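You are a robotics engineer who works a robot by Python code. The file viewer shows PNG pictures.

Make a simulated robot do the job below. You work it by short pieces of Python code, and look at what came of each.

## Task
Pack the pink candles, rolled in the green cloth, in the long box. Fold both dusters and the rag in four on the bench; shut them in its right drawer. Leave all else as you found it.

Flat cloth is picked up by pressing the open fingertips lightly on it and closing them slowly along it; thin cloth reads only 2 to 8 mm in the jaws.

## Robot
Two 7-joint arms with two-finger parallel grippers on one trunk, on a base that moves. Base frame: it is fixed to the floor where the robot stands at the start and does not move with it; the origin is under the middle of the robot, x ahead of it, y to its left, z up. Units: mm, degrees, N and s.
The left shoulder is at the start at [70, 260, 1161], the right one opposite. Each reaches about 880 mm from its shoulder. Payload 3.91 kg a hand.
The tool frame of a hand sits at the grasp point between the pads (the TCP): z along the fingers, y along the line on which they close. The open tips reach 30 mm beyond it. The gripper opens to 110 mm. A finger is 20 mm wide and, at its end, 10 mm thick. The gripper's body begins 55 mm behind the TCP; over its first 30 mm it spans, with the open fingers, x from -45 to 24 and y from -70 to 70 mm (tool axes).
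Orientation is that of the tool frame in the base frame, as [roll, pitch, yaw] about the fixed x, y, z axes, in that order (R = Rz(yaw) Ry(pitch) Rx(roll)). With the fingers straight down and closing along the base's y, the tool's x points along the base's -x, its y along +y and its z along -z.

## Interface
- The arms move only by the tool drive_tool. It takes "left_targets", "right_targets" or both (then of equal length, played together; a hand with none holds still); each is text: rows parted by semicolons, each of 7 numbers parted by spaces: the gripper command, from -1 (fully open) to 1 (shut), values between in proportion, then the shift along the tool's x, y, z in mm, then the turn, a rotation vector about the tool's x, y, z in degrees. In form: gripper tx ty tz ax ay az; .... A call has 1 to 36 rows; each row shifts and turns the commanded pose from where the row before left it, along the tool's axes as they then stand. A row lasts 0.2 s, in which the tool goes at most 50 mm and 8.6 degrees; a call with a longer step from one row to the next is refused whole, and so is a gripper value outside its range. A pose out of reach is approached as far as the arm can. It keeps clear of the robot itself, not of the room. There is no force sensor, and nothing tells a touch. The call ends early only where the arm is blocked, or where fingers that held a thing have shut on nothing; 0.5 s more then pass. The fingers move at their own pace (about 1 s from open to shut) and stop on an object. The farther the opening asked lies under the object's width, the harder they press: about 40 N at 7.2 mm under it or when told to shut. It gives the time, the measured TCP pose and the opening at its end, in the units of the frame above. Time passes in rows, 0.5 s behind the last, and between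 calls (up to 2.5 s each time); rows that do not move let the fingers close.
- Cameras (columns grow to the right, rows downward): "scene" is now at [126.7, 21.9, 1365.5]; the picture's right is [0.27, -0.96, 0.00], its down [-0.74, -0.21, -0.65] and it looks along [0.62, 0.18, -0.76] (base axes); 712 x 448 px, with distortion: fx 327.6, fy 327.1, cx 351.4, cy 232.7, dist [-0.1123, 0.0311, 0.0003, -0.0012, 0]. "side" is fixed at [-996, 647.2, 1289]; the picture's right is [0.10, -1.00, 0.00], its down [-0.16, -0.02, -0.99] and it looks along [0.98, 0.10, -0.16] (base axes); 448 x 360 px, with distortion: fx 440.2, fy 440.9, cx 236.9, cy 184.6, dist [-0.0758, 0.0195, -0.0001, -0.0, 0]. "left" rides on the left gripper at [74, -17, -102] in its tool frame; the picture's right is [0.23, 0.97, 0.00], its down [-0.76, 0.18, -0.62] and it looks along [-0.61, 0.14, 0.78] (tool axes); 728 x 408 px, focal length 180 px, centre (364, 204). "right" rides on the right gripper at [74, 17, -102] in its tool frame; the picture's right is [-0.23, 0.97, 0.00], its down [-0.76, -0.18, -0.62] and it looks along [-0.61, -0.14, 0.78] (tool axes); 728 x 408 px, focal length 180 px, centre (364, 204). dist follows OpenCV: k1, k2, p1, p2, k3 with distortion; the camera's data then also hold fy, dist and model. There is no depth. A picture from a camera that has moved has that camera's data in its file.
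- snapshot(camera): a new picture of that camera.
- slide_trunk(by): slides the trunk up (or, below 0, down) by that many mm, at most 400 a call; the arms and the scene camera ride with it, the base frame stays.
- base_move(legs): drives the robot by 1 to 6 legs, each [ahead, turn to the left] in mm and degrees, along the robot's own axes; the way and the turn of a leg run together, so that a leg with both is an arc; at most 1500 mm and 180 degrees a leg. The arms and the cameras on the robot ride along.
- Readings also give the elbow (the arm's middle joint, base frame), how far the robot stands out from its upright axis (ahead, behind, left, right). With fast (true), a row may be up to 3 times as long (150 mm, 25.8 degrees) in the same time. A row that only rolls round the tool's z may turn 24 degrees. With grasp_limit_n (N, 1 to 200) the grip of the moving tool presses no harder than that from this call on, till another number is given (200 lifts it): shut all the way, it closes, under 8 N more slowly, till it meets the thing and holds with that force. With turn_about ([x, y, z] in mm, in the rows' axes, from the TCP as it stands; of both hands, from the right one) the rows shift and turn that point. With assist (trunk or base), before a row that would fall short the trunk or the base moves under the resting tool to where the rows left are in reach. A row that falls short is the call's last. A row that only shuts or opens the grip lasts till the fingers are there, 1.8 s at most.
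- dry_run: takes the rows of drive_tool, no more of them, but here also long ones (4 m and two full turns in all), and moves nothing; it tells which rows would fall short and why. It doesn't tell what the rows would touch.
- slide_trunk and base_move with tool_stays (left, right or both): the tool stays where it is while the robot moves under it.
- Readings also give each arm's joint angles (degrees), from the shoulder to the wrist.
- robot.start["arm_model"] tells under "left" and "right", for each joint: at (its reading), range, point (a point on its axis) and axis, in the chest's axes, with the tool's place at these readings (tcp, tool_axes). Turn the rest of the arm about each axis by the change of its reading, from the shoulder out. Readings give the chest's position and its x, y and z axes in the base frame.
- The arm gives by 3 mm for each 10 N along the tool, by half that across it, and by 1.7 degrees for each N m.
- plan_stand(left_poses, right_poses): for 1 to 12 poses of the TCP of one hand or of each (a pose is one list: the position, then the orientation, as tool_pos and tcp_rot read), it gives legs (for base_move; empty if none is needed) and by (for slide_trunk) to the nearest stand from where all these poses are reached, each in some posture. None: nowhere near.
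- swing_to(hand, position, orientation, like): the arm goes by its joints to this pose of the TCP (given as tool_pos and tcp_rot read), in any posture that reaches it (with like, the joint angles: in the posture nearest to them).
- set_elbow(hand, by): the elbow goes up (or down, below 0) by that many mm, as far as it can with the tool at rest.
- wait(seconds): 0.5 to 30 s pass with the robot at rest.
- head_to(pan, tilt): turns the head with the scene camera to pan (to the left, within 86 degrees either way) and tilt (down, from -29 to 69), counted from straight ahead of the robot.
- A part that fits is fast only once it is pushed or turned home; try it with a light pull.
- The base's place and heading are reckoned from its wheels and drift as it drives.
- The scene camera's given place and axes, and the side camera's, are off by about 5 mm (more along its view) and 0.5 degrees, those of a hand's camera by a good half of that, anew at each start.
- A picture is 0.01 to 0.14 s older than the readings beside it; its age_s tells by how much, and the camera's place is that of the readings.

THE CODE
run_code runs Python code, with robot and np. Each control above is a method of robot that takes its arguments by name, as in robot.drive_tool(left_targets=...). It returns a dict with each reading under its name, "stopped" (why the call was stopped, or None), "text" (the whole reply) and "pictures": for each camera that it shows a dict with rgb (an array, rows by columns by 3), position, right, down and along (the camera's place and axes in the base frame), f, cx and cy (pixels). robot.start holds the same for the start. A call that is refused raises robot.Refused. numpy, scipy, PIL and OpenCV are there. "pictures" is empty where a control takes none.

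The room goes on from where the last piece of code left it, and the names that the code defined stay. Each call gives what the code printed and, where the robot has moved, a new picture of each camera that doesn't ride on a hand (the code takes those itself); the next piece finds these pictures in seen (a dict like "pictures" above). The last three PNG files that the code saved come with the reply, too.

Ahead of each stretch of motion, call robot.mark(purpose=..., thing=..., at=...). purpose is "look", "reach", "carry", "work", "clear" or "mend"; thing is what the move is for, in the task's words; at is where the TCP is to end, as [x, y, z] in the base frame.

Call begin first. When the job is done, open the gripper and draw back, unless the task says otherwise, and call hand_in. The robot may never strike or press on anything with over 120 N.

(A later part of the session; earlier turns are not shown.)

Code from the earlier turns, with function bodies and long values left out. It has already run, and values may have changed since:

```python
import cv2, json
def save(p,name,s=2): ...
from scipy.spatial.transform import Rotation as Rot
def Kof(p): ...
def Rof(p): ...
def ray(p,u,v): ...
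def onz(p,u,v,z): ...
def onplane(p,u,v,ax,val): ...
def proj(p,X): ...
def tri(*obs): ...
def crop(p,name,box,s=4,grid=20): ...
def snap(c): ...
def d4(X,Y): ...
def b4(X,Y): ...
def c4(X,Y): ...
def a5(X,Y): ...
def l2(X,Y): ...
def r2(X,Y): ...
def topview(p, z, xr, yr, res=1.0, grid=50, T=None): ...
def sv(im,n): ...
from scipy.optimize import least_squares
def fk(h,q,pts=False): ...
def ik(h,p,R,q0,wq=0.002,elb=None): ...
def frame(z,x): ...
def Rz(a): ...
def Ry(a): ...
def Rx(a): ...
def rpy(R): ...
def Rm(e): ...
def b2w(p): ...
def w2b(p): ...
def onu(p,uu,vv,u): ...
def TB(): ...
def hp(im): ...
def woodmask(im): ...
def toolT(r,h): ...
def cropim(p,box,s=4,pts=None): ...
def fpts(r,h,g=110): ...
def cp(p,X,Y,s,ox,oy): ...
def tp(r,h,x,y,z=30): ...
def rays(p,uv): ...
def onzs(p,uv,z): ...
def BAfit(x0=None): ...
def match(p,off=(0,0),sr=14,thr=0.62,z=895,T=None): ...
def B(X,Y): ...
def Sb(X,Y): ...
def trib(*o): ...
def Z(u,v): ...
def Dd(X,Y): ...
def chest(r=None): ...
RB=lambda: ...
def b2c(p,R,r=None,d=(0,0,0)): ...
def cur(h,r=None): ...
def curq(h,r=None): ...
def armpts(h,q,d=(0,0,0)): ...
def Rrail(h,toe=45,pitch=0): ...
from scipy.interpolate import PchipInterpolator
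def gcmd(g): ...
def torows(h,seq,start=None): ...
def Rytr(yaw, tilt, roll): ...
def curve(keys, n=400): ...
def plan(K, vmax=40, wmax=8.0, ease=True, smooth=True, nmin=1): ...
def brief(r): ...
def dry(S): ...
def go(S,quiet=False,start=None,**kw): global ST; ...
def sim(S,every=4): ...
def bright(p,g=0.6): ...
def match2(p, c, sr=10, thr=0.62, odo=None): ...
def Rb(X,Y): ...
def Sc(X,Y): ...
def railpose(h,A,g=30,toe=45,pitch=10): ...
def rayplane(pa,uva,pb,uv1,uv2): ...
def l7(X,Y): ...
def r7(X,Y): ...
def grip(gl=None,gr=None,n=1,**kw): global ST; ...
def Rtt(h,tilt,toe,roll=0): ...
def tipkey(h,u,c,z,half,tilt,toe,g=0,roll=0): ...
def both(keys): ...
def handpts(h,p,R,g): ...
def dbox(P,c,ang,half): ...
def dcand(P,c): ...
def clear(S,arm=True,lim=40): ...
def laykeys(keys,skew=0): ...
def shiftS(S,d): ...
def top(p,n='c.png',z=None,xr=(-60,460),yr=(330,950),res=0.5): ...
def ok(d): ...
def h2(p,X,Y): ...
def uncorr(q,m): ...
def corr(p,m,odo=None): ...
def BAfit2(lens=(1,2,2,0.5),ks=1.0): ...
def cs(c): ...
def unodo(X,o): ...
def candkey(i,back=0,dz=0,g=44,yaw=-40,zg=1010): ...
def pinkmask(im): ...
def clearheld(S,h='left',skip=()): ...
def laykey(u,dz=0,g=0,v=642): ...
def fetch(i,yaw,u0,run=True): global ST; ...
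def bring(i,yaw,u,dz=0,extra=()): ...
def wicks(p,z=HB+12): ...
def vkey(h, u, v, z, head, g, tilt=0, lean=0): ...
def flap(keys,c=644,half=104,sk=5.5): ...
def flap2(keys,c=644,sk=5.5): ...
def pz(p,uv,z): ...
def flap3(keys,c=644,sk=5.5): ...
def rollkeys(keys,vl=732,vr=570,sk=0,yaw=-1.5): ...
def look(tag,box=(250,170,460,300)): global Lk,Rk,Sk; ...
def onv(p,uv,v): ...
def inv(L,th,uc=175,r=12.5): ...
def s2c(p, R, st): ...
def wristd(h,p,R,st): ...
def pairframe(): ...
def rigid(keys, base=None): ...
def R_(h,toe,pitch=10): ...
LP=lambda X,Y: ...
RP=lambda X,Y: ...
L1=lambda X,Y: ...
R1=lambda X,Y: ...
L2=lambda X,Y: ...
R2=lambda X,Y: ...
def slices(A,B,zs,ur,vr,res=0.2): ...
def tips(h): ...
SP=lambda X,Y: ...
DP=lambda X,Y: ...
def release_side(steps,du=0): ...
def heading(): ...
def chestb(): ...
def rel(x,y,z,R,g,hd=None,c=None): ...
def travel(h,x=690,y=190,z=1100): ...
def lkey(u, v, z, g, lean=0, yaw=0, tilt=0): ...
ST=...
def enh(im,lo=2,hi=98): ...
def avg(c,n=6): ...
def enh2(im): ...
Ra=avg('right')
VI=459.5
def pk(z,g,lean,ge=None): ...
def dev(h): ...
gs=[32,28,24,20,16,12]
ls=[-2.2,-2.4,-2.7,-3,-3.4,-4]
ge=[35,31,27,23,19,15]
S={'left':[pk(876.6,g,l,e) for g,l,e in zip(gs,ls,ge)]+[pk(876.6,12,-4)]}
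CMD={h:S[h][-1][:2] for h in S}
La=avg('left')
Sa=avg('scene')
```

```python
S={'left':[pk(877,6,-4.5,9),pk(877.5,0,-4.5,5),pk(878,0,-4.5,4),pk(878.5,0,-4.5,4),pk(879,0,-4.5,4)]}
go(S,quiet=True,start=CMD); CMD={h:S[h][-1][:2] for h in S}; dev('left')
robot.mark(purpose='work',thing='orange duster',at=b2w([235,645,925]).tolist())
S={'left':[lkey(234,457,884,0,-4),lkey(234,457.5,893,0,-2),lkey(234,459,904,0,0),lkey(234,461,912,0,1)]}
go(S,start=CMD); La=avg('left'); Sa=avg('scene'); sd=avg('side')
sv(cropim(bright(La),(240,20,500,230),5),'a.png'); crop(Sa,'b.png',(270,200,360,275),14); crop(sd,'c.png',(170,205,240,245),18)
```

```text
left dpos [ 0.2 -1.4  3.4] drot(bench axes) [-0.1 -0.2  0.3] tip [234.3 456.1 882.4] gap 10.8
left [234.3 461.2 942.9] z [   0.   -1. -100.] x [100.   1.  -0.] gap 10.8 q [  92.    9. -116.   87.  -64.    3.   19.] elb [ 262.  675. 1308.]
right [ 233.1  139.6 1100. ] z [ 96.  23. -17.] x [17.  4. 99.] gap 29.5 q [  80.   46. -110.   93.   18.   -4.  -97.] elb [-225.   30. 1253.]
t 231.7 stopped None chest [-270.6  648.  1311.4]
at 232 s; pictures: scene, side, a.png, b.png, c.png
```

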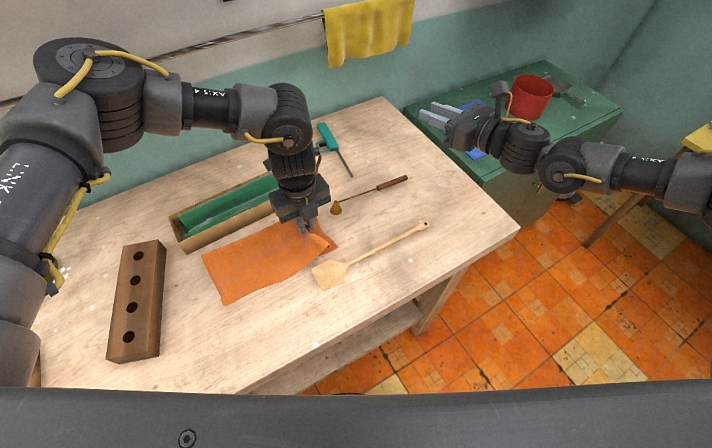

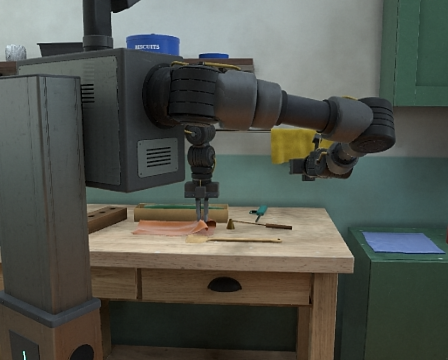

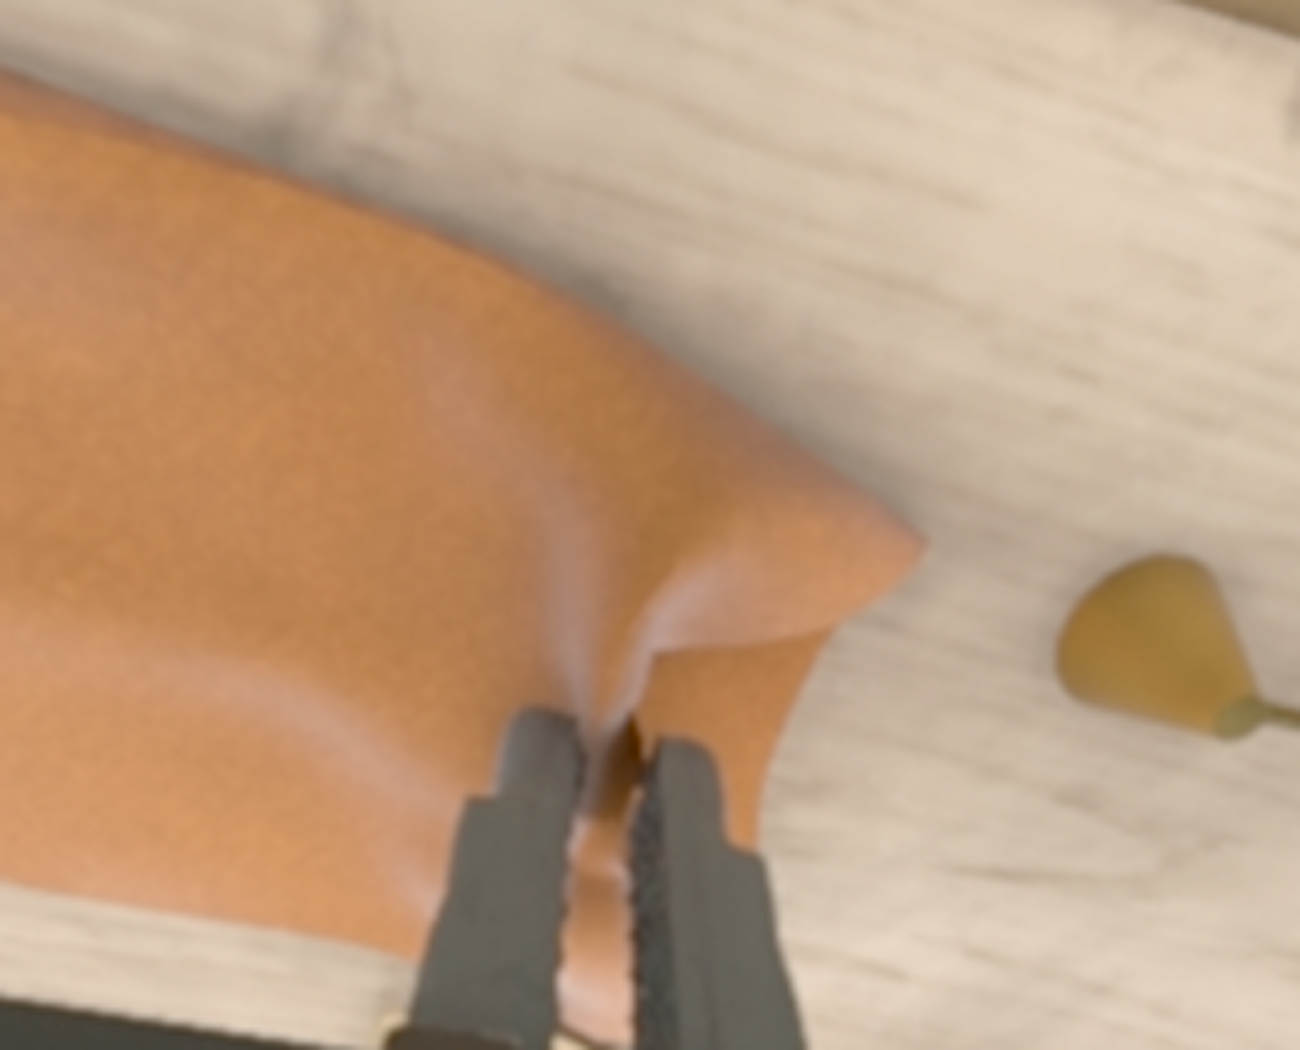

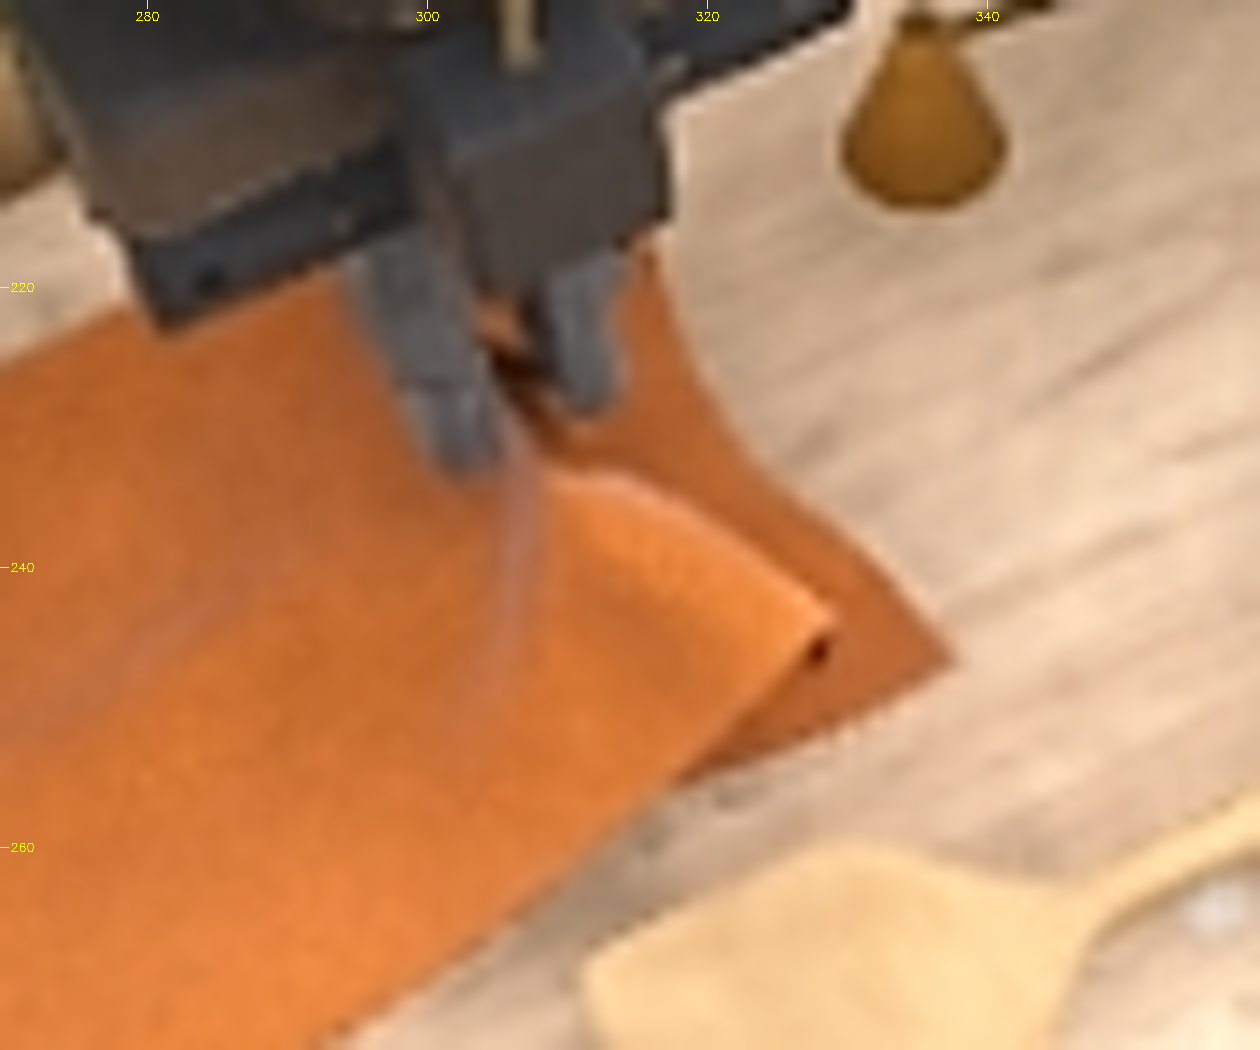

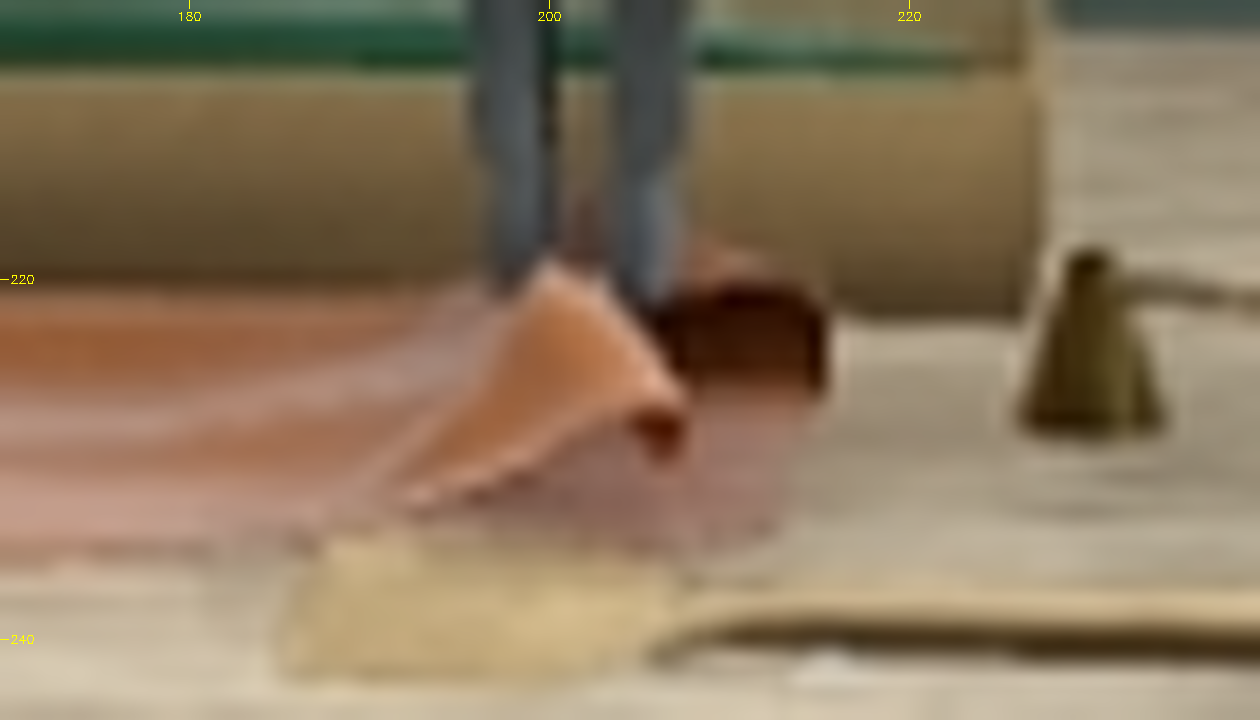

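```python
robot.mark(purpose='mend',thing='orange duster',at=b2w([234,410,935]).tolist())
S={'left':[lkey(235,460,902,0),lkey(236,458,892,0),lkey(236,456,887,0),lkey(236,454,886,20),lkey(236,451,885,20),lkey(235,444,884.3,20),lkey(233,434,884.3,20),lkey(231,424,884.3,20),lkey(230,414,884.3,20),lkey(230,409,887,20),lkey(230,410,900,22),lkey(232,418,925,24),lkey(238,430,950,26)]}
clear(S)
go(S); La=avg('left'); Sa=avg('scene'); sd=avg('side')
top(Sa,'b.png',z=882,xr=(120,340),yr=(350,720),res=0.27); top(La,'a.png',z=882,xr=(120,340),yr=(330,630),res=0.25); crop(sd,'c.png',(125,205,240,245),12)
```

```text
left {'bench': (4.4, 5), 'snuffer': (19.0, 9)} ikerr 0.0 qmin [  88.   -1. -118.   72.  -67.    2.   14.] qmax [  95.    8. -114.   85.  -63.    8.   17.]
left [237.5 430.9 979.7] z [   1.   -1. -100.] x [100.  -0.   1.] gap 26.8 q [  95.    5. -114.   82.  -67.    7.   17.] elb [ 251.  653. 1331.]
right [ 233.   140.2 1100.2] z [ 96.  23. -17.] x [17.  4. 99.] gap 29.5 q [  80.   46. -110.   93.   18.   -4.  -98.] elb [-225.   31. 1253.]
t 234.8 stopped None chest [-270.7  648.6 1312.9]
at 235 s; pictures: scene, side, b.png, a.png, c.png
```

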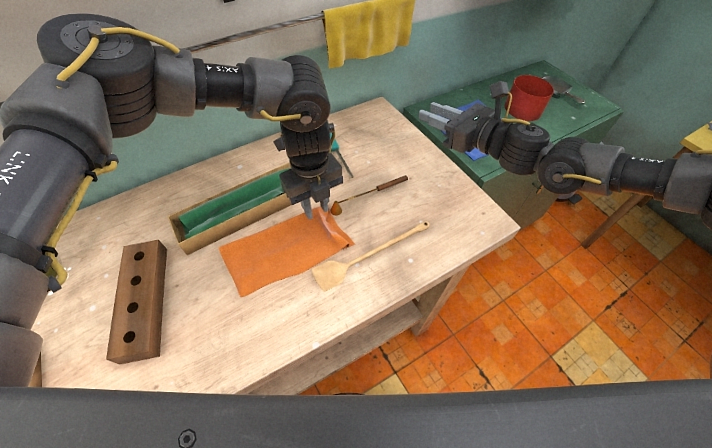

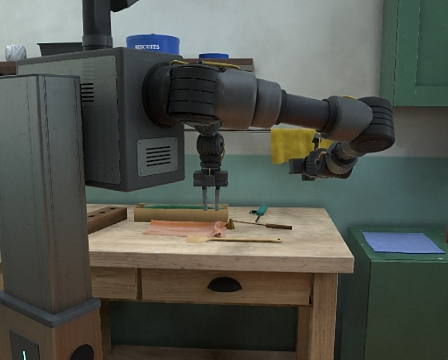

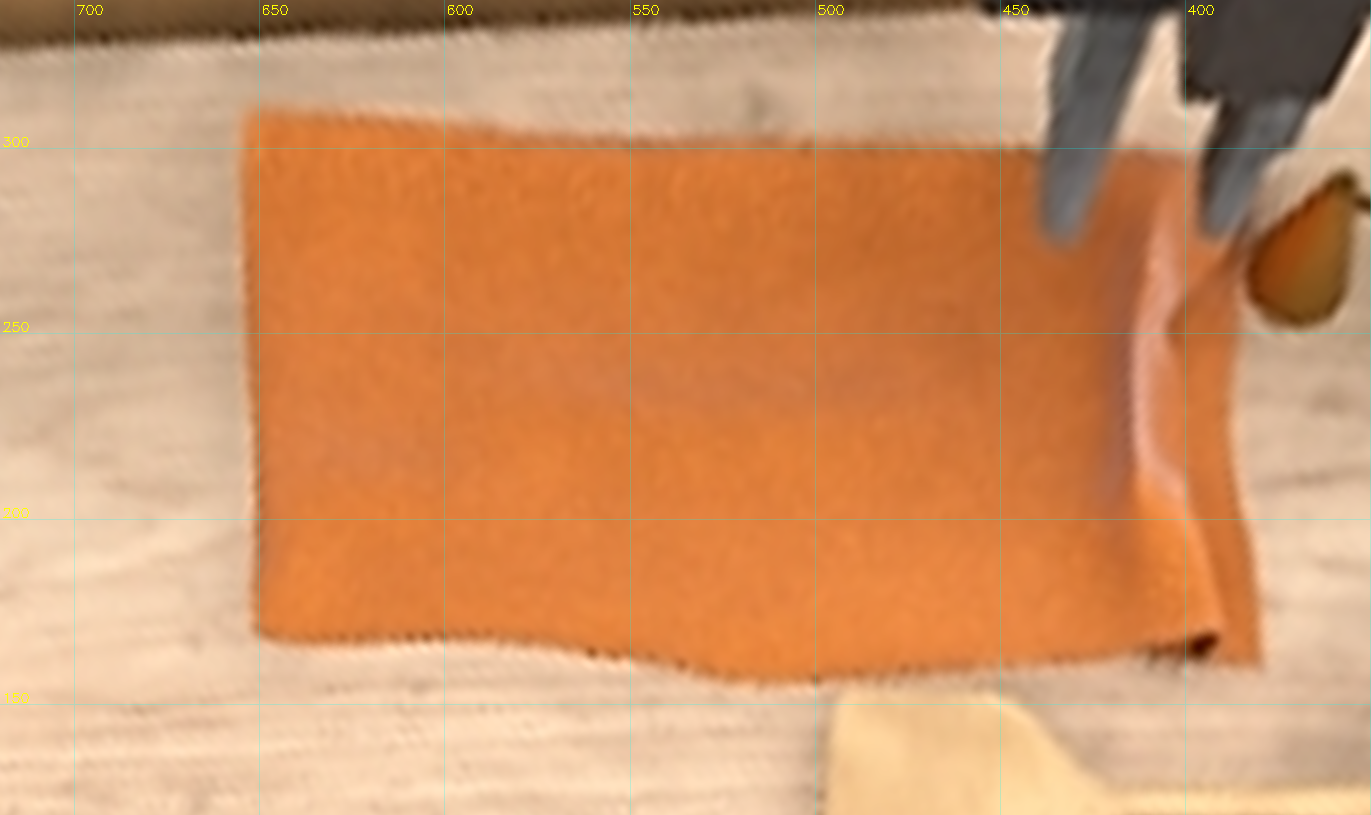

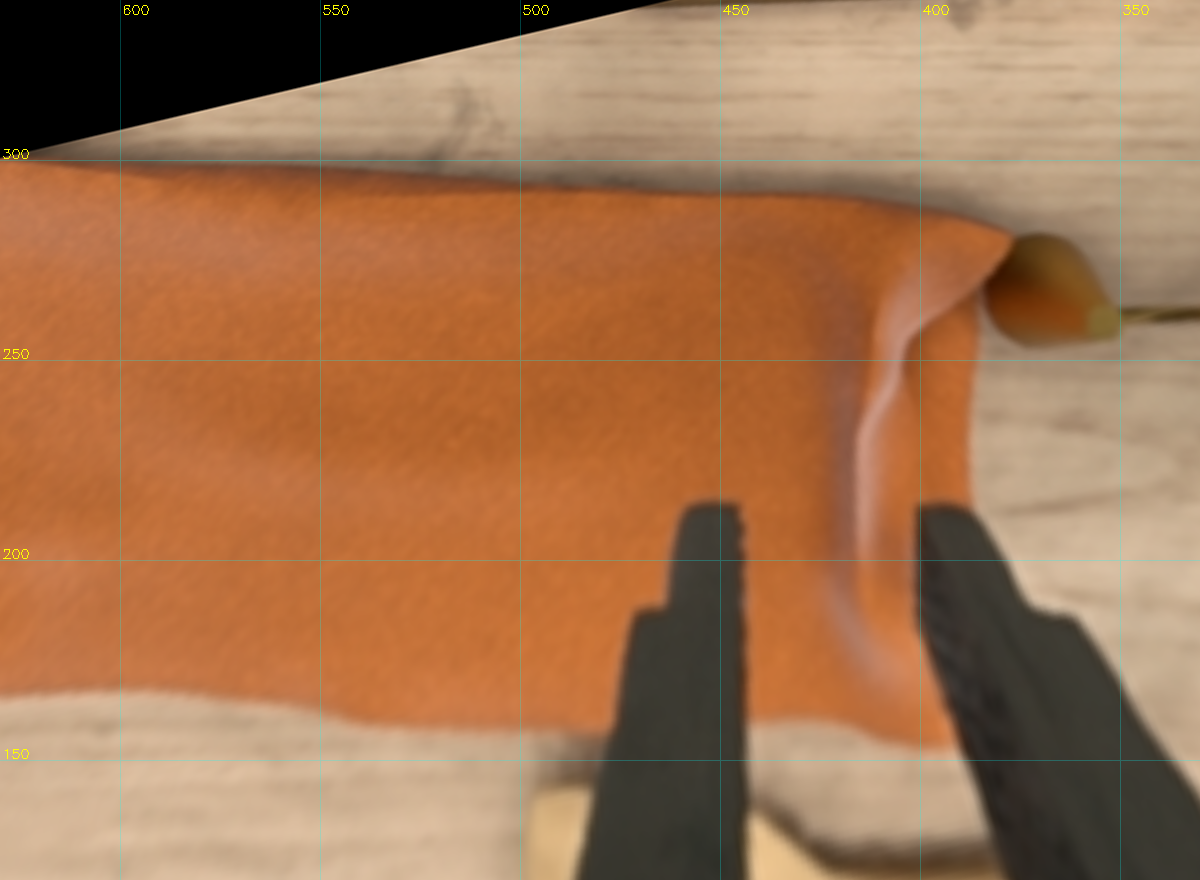

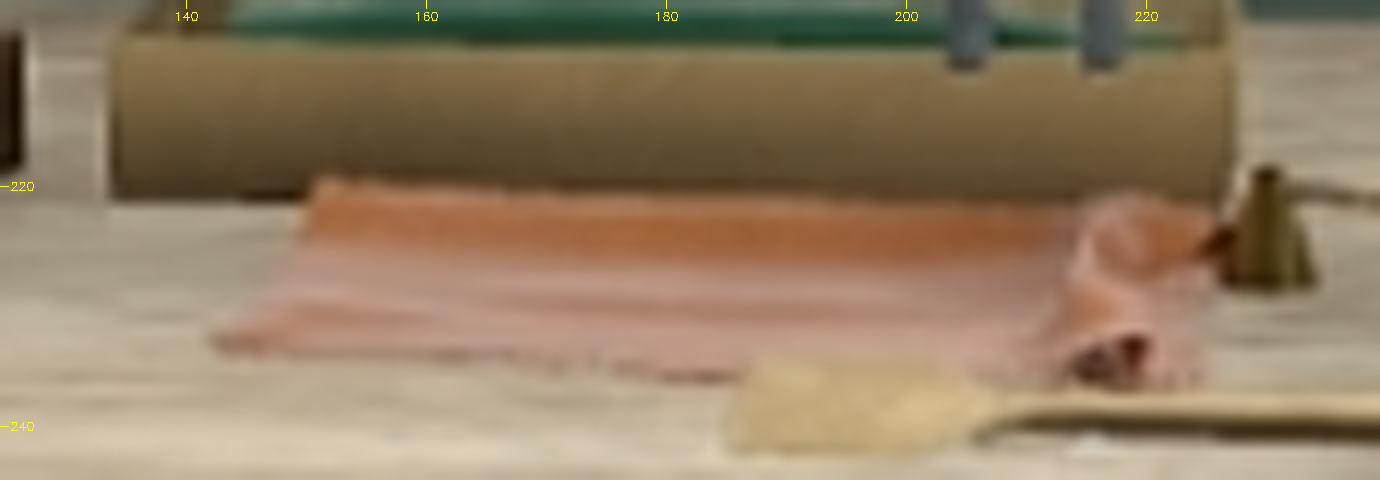

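```python
sv(cropim(bright(sd),(0,180,448,360),3),'a.png')
crop(bright(sd),'b.png',(130,255,360,320),6)
def col(obs):
    def f(x):
        e=[]
        for (cu,cv,hd),px,row in obs:
            P=b2w(np.array([cu,cv,0])+Rz(hd)@np.array([x[0],x[1],0])); o,w=ray(sd,px,row); n=np.array([-w[1],w[0]]); n/=np.linalg.norm(n); e.append(n@(P[:2]-o[:2]))
        return e
    s=least_squares(f,[0,-100]); return s.x.round(),np.round(s.fun,1)
print('upper',col([((-270.6,648,-30),86,250),((-270.6,648,-4.7),112,250),((-336.7,650,0.9),106,250)]))
print('lower',col([((-270.6,648,-30),101,335),((-270.6,648,-4.7),125,335),((-336.7,650,0.9),118,345)]))
```

```text
upper (array([-78., -93.]), array([ 0.2, -1.6,  1.4]))
lower (array([ -61., -103.]), array([-0.1,  0.4, -0.4]))
at 235 s; pictures: a.png, b.png
```

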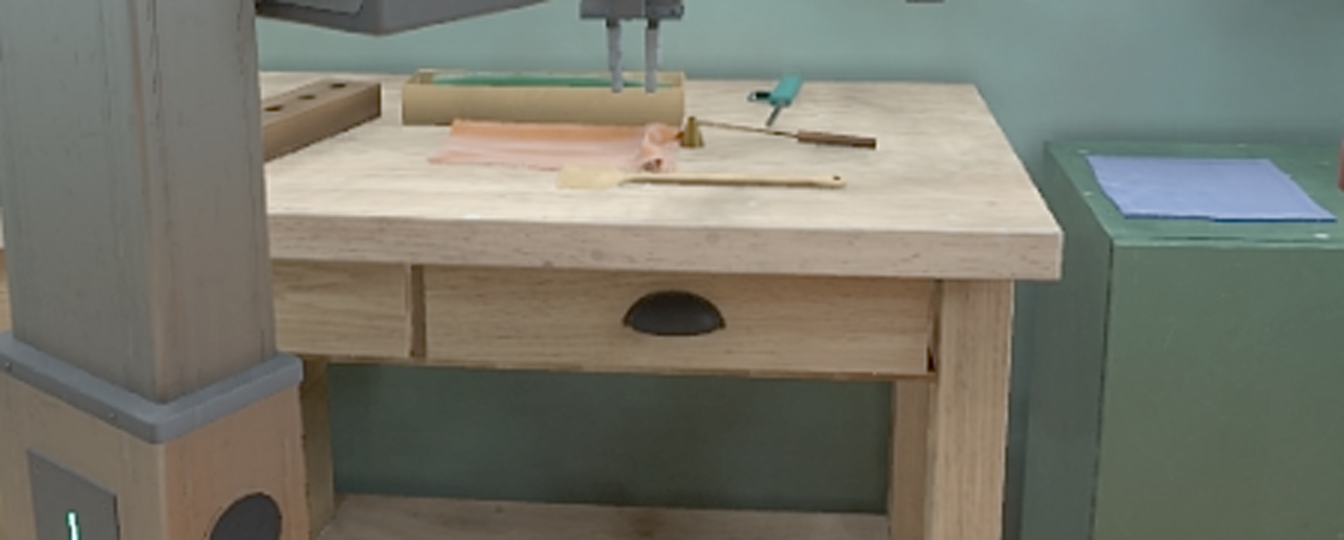

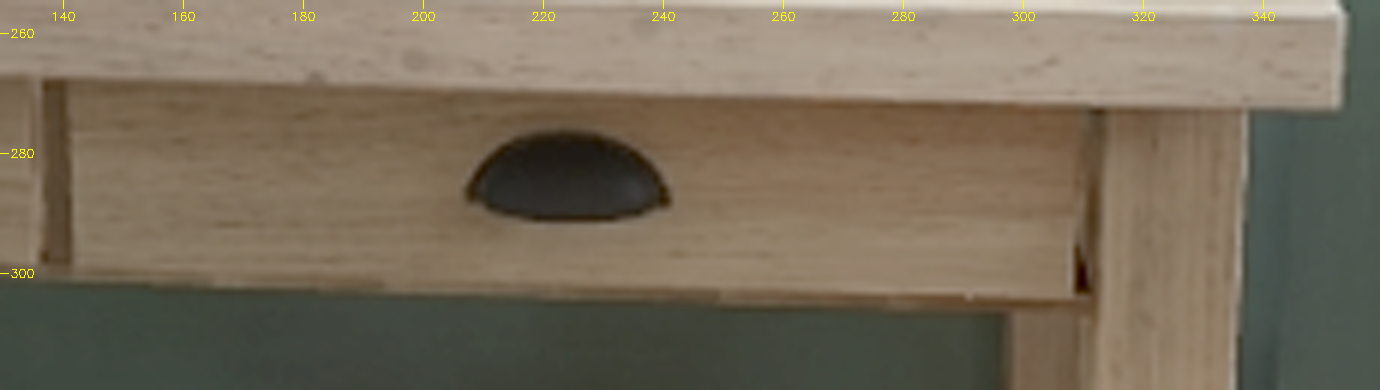

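```python
SC=np.array([229,518.]); corners=np.array([[160,381],[298,378],[305,654],[168,651],[157,520],[300,520]])-SC
path=[(230,540,0),(232,590,-4),(226,628,-16),(205,648,-36),(170,655,-60),(130,655,-80),(97,652,-90)]
im=topview(Sa,882,(-80,400),(330,900),0.5,50,TB())
for u,v,a in path:
    P=corners[[0,1,5,2,3,4]]@Rz(a)[:2,:2].T+[u,v]; px=np.array([[(900-y)/0.5,(400-x)/0.5] for x,y in P]).astype(np.int32); cv2.polylines(im,[px],True,(0,0,255),1)
sv(im,'a.png')
S1=plan({'left':[lkey(233,490,935,70),lkey(229,518,905,90),lkey(229,518,886,90)]},vmax=25)
S2={'left':[lkey(u,v,879.6,90,0,a) for u,v,a in [(229,518,0)]+path]}; clear(S2); sim(S2,2)
```

```text
left {'bench': (-0.3, 0)} ikerr 0.0 qmin [  88.   15. -127.   95.  -62.  -27.  -42.] qmax [  91.   31. -118.  134.  -58.   -4.   19.]
left 0 tcp [229. 518. 910.] q [  88.   15. -118.   95.  -62.   -4.   19.] elb [ 278.  718. 1288.] j5 [ 234.  516. 1177.] err 0.0
left 2 tcp [232. 590. 910.] q [  89.   25. -120.  106.  -61.   -9.   15.] elb [ 294.  782. 1294.] j5 [ 243.  586. 1176.] err 0.0
left 4 tcp [205. 648. 910.] q [  91.   31. -125.  118.  -58.  -15.  -14.] elb [ 299.  824. 1300.] j5 [ 223.  641. 1175.] err 0.0
left 6 tcp [130. 655. 910.] q [  89.   25. -127.  130.  -60.  -24.  -41.] elb [ 294.  781. 1289.] j5 [ 154.  636. 1171.] err 0.0
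left 7 tcp [ 97. 652. 910.] q [  88.   20. -127.  134.  -62.  -27.  -42.] elb [ 287.  747. 1281.] j5 [ 121.  626. 1169.] err 0.0
at 235 s; pictures: a.png
```

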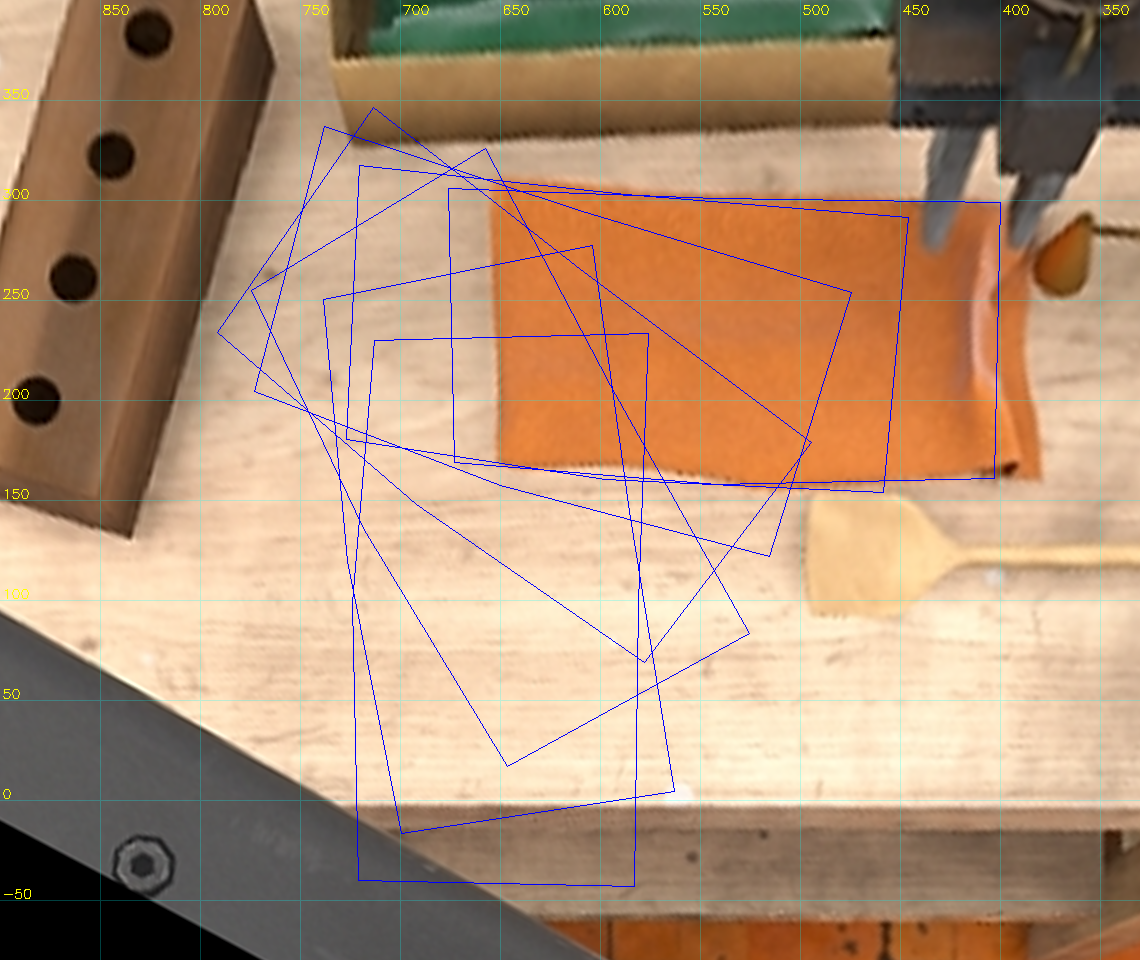

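```python
Sk=cs('scene'); save(Sk,'a.png',2); top(Sk,'b.png',z=882,xr=(-60,460),yr=(100,900),res=0.6)
Sd=robot.snapshot(camera='side')['pictures']['side']; save(Sd,'c.png',3)
print(tips('left'),tips('right'),chestb(),heading())
```

```text
[237.7 430.6 949.7] [ 261.8  147.  1095.1] [-270.7  648.6 1312.9] -29.954676821866347
at 235 s; pictures: a.png, b.png, c.png
```

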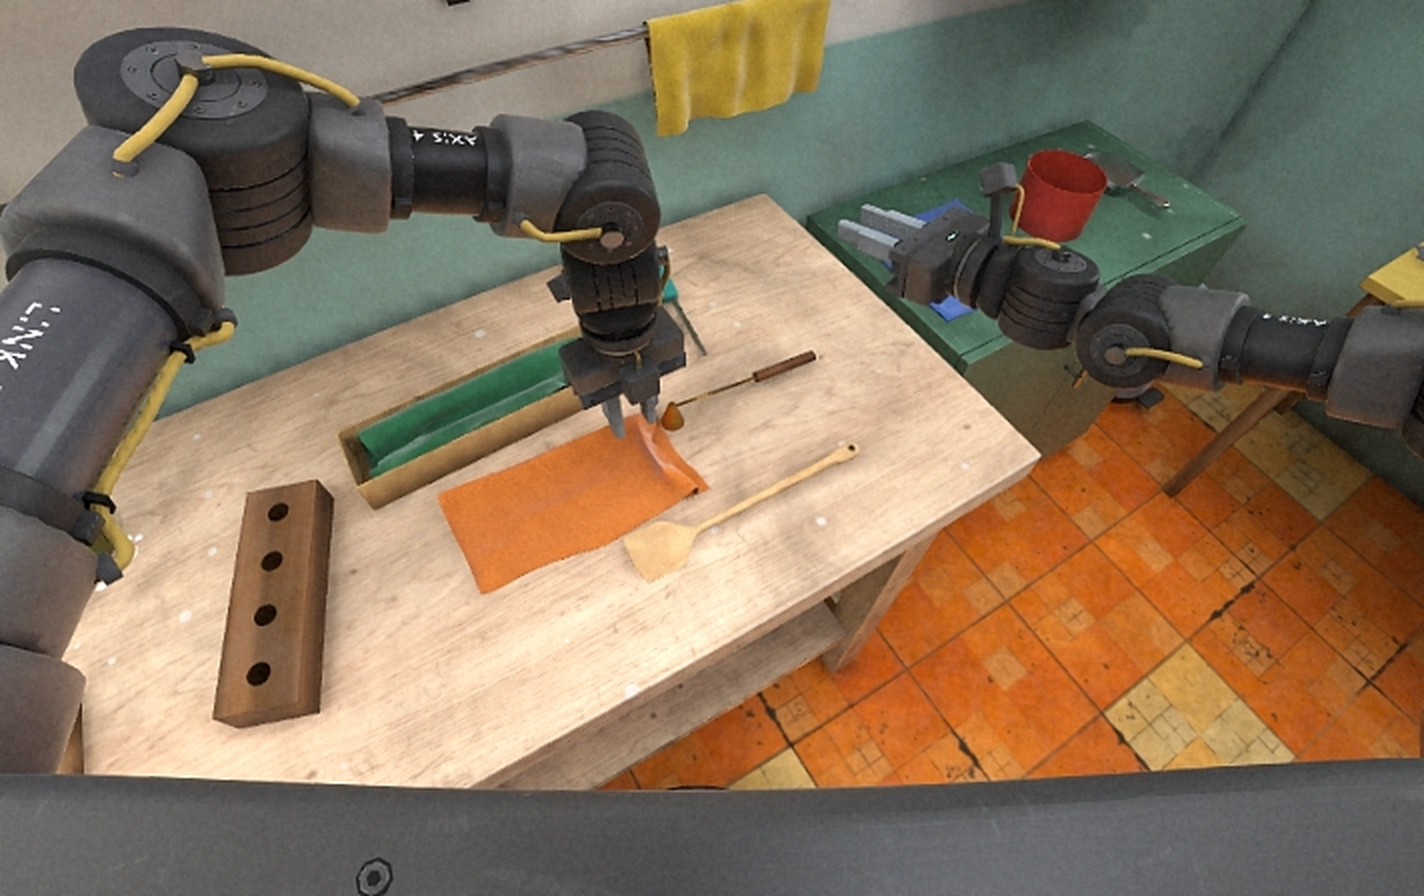

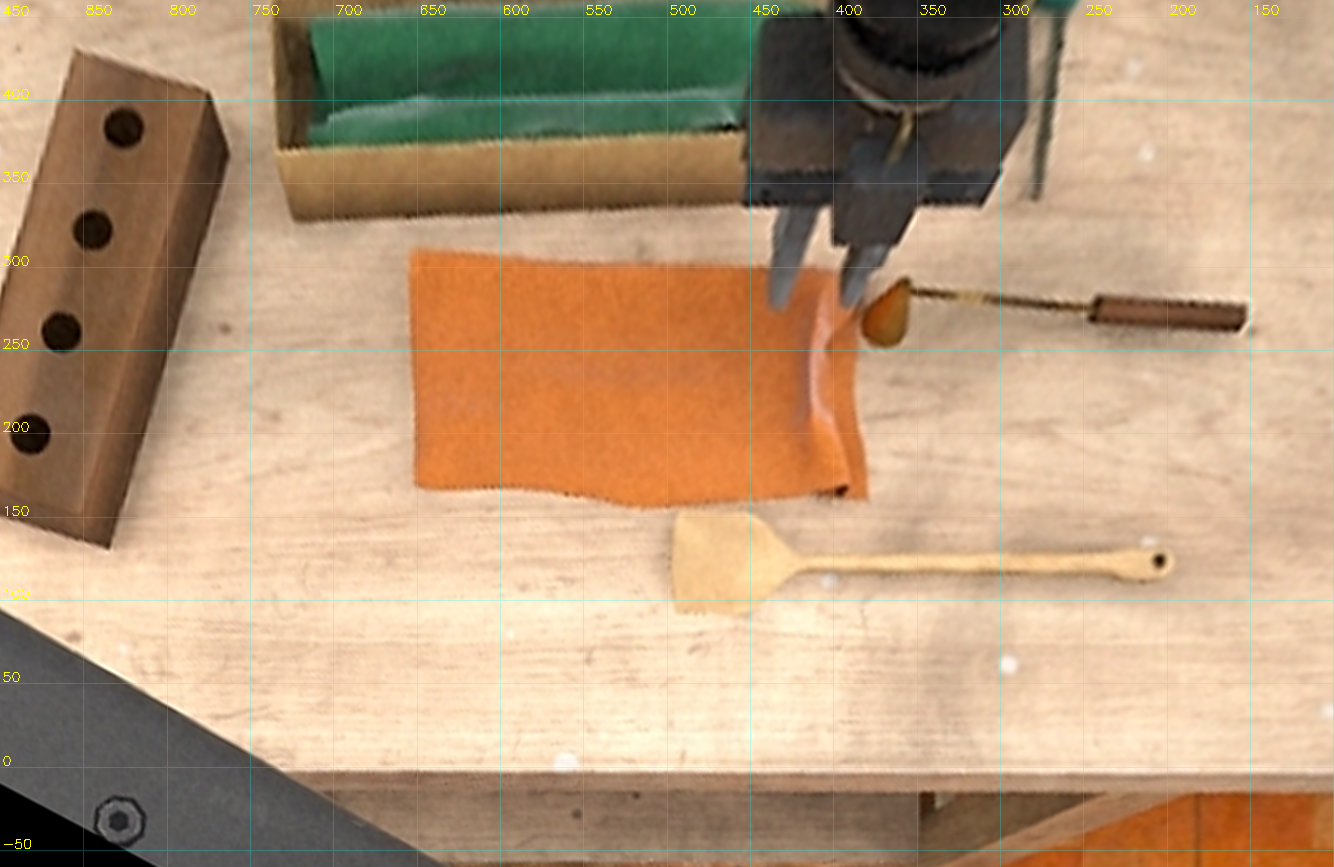

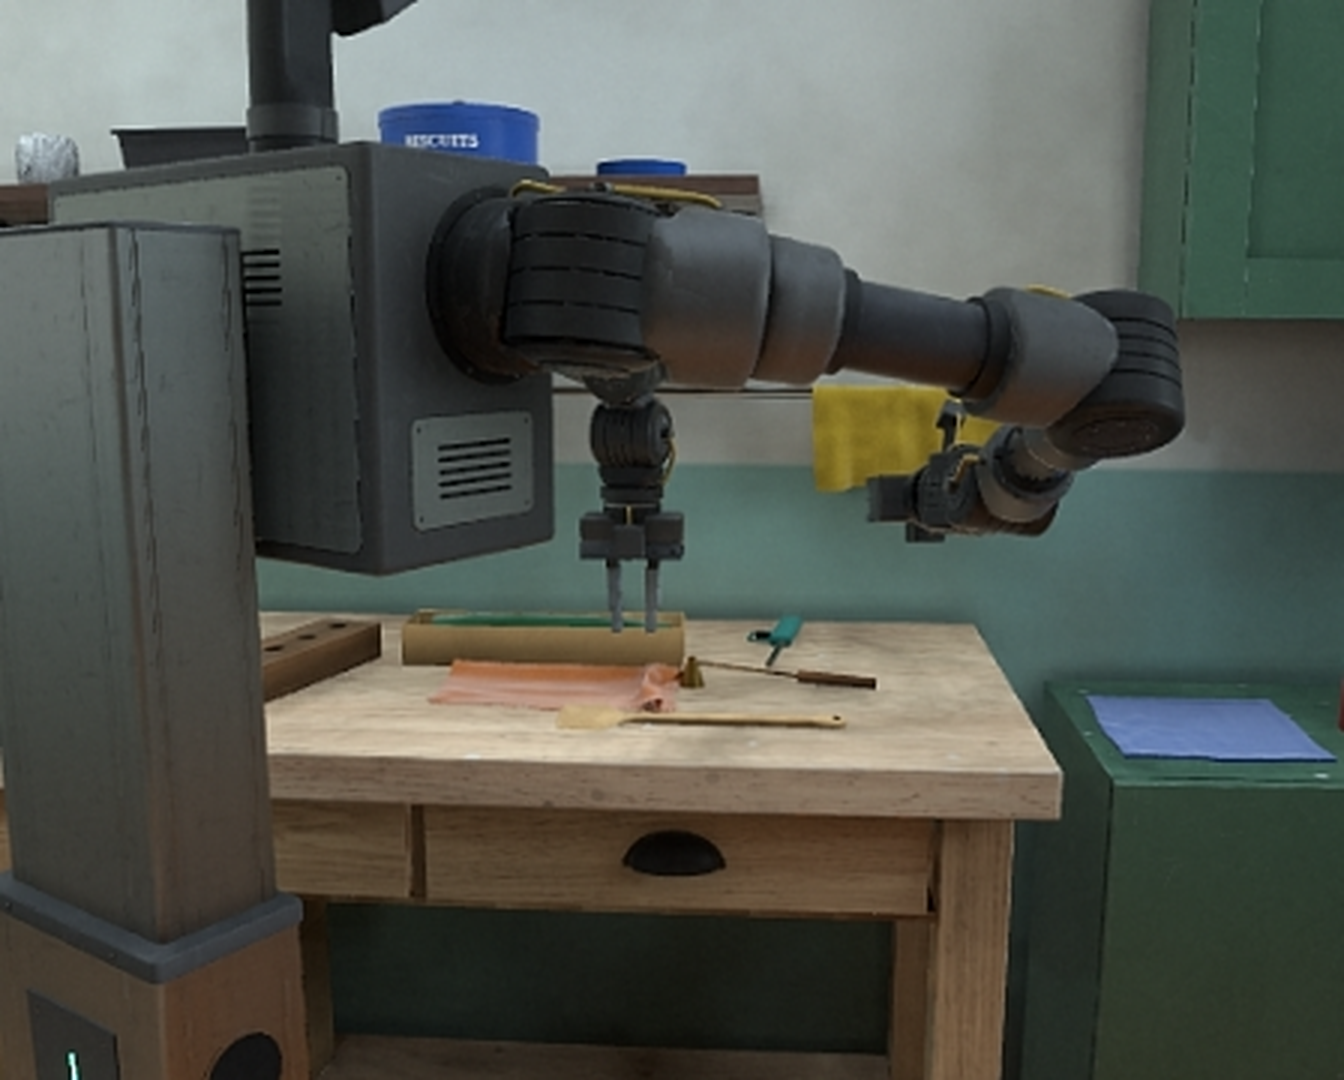

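```python
C0=np.array([229.,518.])
outl=np.array([[303,654],[298,580],[296,500],[294,385],[230,388],[161,379],[160,450],[156,515],[166,580],[167,651],[235,653]],float)-C0
def dense(P,n=8):
    Q=[]
    for i in range(len(P)):
        a,b=P[i],P[(i+1)%len(P)]
        Q+= [a+(b-a)*t for t in np.linspace(0,1,n,endpoint=False)]
    return np.array(Q)
OUT=dense(outl)
polys={'box':np.array([[330,723],[346,390],[440,394],[424,727]],float),'stand':np.array([[135,835],[373,763],[395,838],[157,910]],float),'blade':np.array([[93,496],[153,494],[153,445],[128,420],[128,195],[112,195],[112,420],[91,455]],float)}
def sdist(P,poly):
    return np.array([-cv2.pointPolygonTest(poly.astype(np.float32),(float(x),float(y)),True) for x,y in P])
def cl(u,v,a):
    P=OUT@Rz(a)[:2,:2].T+[u,v]
    r={}
    for n,p in polys.items():
        d=sdist(P,p).min(); d2=sdist(dense(p,6),P).min(); r[n]=round(min(d,d2),1)
    return r
for a in (0,-8,-16,-26,-36,-48,-60,-75,-90):
    best=None
    for u in range(90,236,4):
        for v in range(520,700,4):
            P=OUT[::2]@Rz(a)[:2,:2].T+[u,v]
            m=min(min(sdist(P,p).min(),sdist(p,P).min()) for p in polys.values())
            if best is None or m>best[0]: best=(m,u,v)
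    print(a,best)
```

```text
0 (np.float64(29.24913357451682), 94, 656)
-8 (np.float64(28.79402922218485), 94, 664)
-16 (np.float64(30.979314281102372), 90, 672)
-26 (np.float64(28.659504764719152), 90, 676)
-36 (np.float64(33.78247130733157), 90, 660)
-48 (np.float64(46.356285040131695), 90, 644)
-60 (np.float64(60.09253067078438), 90, 640)
-75 (np.float64(73.14343734866316), 90, 640)
-90 (np.float64(88.54733328059947), 94, 652)
at 235 s; pictures: none, as the robot has not moved
```

```python
path=[(229,518,0),(232,560,0),(226,612,-4),(206,644,-12),(180,654,-24),(152,654,-42),(122,653,-66),(97,652,-90)]
t=np.arange(len(path)); tt=np.linspace(0,len(path)-1,29); PP=PchipInterpolator(t,np.array(path,float))(tt)
for u,v,a in PP: print(round(u),round(v),round(a),cl(u,v,a))
K={'left':[lkey(232,490,935,80),lkey(229,518,900,90),lkey(229,518,879.6,90)]+[lkey(u,v,879.6,90,0,a) for u,v,a in path[1:]]}
S=plan(K,25,6); d=dry(S); clear(S)
```

```text
229 518 0 {'box': np.float64(30.3), 'stand': np.float64(124.6), 'blade': np.float64(4.3)}
231 528 0 {'box': np.float64(28.3), 'stand': np.float64(115.0), 'blade': np.float64(6.4)}
231 538 0 {'box': np.float64(26.9), 'stand': np.float64(104.9), 'blade': np.float64(7.9)}
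232 549 0 {'box': np.float64(25.9), 'stand': np.float64(94.4), 'blade': np.float64(9.0)}
232 560 0 {'box': np.float64(25.3), 'stand': np.float64(83.5), 'blade': np.float64(9.9)}
231 573 0 {'box': np.float64(24.3), 'stand': np.float64(71.6), 'blade': np.float64(9.1)}
230 587 -1 {'box': np.float64(22.8), 'stand': np.float64(59.1), 'blade': np.float64(5.9)}
228 600 -3 {'box': np.float64(22.6), 'stand': np.float64(47.5), 'blade': np.float64(0.9)}
226 612 -4 {'box': np.float64(23.2), 'stand': np.float64(38.1), 'blade': np.float64(-4.5)}
223 622 -6 {'box': np.float64(24.7), 'stand': np.float64(30.8), 'blade': np.float64(-4.3)}
218 631 -7 {'box': np.float64(27.4), 'stand': np.float64(25.0), 'blade': np.float64(7.4)}
212 639 -10 {'box': np.float64(30.5), 'stand': np.float64(21.4), 'blade': np.float64(17.8)}
206 644 -12 {'box': np.float64(33.0), 'stand': np.float64(20.5), 'blade': np.float64(24.7)}
200 648 -15 {'box': np.float64(34.9), 'stand': np.float64(21.6), 'blade': np.float64(29.3)}
194 651 -17 {'box': np.float64(36.4), 'stand': np.float64(24.0), 'blade': np.float64(31.5)}
187 653 -21 {'box': np.float64(36.9), 'stand': np.float64(22.3), 'blade': np.float64(29.8)}
180 654 -24 {'box': np.float64(35.7), 'stand': np.float64(20.5), 'blade': np.float64(25.3)}
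173 654 -28 {'box': np.float64(32.4), 'stand': np.float64(19.8), 'blade': np.float64(18.2)}
166 654 -32 {'box': np.float64(29.4), 'stand': np.float64(19.5), 'blade': np.float64(12.7)}
159 654 -37 {'box': np.float64(30.1), 'stand': np.float64(20.0), 'blade': np.float64(13.9)}
152 654 -42 {'box': np.float64(32.8), 'stand': np.float64(21.6), 'blade': np.float64(16.3)}
145 654 -48 {'box': np.float64(36.7), 'stand': np.float64(24.6), 'blade': np.float64(20.3)}
137 654 -54 {'box': np.float64(42.1), 'stand': np.float64(29.4), 'blade': np.float64(35.7)}
129 653 -60 {'box': np.float64(49.2), 'stand': np.float64(36.1), 'blade': np.float64(52.4)}
122 653 -66 {'box': np.float64(57.5), 'stand': np.float64(44.1), 'blade': np.float64(65.9)}
115 653 -72 {'box': np.float64(67.1), 'stand': np.float64(53.3), 'blade': np.float64(76.1)}
109 652 -78 {'box': np.float64(78.1), 'stand': np.float64(63.8), 'blade': np.float64(83.3)}
103 652 -84 {'box': np.float64(90.4), 'stand': np.float64(75.5), 'blade': np.float64(87.5)}
97 652 -90 {'box': np.float64(100.3), 'stand': np.float64(88.3), 'blade': np.float64(88.6)}
25 rows: every row is in reach
left {'bench': (-0.3, 5)} ikerr 0.0 qmin [  87.    7. -126.   85.  -67.  -27.  -42.] qmax [  95.   32. -114.  134.  -60.    6.   21.]
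at 235 s; pictures: scene, side
```

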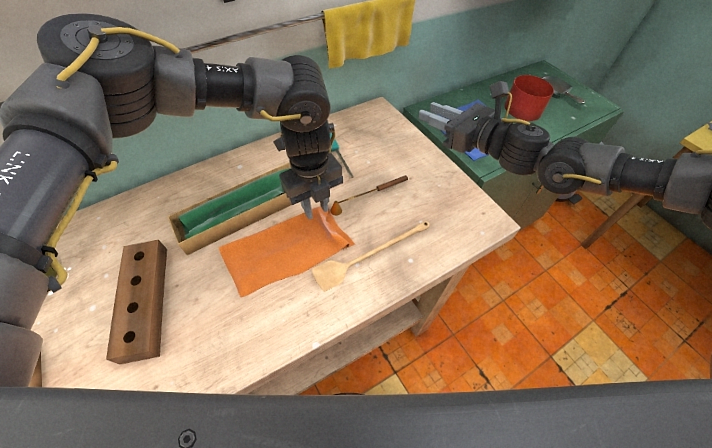

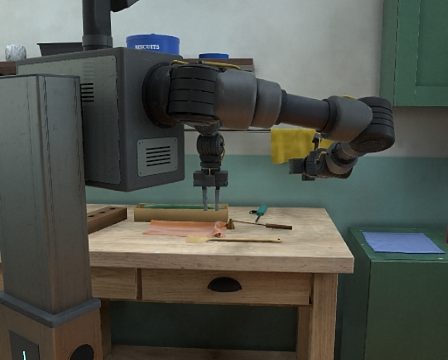

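```python
path=[(229,518,0),(234,565,0),(235,618,0),(228,640,-3),(208,650,-12),(186,657,-22),(162,658,-36),(128,656,-62),(97,652,-90)]
t=np.arange(len(path)); PP=PchipInterpolator(t,np.array(path,float))(np.linspace(0,len(path)-1,33))
c_=[cl(*x) for x in PP[3:]]; print({n:min(x[n] for x in c_) for n in polys})
robot.mark(purpose='reach',thing='orange duster',at=b2w([229,518,910]).tolist())
S=plan({'left':[lkey(232,490,935,80),lkey(229,518,900,90),lkey(229,518,886,90)]},30,6)
S['left']+=[lkey(229,518,882,90),lkey(229,518,879.8,90)]
go(S); CMD={'left':S['left'][-1][:2]}; dev('left')
robot.mark(purpose='work',thing='orange duster (slide its end to the bench edge)',at=b2w([97,652,910]).tolist())
S={'left':[lkey(u,v,879.8,90,0,a) for u,v,a in [(230,526,0),(232,543,0),(234,565,0),(235,588,0),(235,608,0),(235,618,0)]]}
go(S,start=CMD); CMD={'left':S['left'][-1][:2]}; dev('left')
Sk=cs('scene'); top(Sk,'b.png',z=882,xr=(-60,460),yr=(300,900),res=0.6); Lk=cs('left'); save(Lk,'a.png',2)
```

```text
{'box': np.float64(21.7), 'stand': np.float64(9.2), 'blade': np.float64(7.4)}
left [228.5 517.9 912. ] z [  -1.   -0. -100.] x [100.   0.  -1.] gap 90.0 q [  88.   16. -116.   95.  -63.   -4.   19.] elb [ 280.  721. 1285.]
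right [ 232.6  140.  1100.3] z [ 96.  23. -17.] x [17.  4. 99.] gap 29.5 q [  80.   46. -110.   93.   18.   -4.  -98.] elb [-225.   31. 1254.]
t 236.5 stopped None chest [-271.2  648.4 1313. ]
left dpos [-0.5 -0.1  2.2] drot(bench axes) [-0.1  0.3  0.2] tip [228.3 517.9 882. ] gap 90.0
left [234.5 616.4 912.1] z [  -0.   -0. -100.] x [100.   0.  -0.] gap 89.8 q [  89.   30. -119.  109.  -62.  -10.   17.] elb [ 297.  812. 1291.]
right [ 232.7  139.6 1099.9] z [ 96.  23. -17.] x [17.  4. 99.] gap 29.5 q [  80.   46. -110.   93.   18.   -4.  -98.] elb [-224.   31. 1254.]
t 238.1 stopped None chest [-271.1  647.9 1314.7]
left dpos [-0.5 -1.6  2.3] drot(bench axes) [-0.2  0.2  0.2] tip [234.4 616.3 882.1] gap 89.8
at 238 s; pictures: scene, side, b.png, a.png
```

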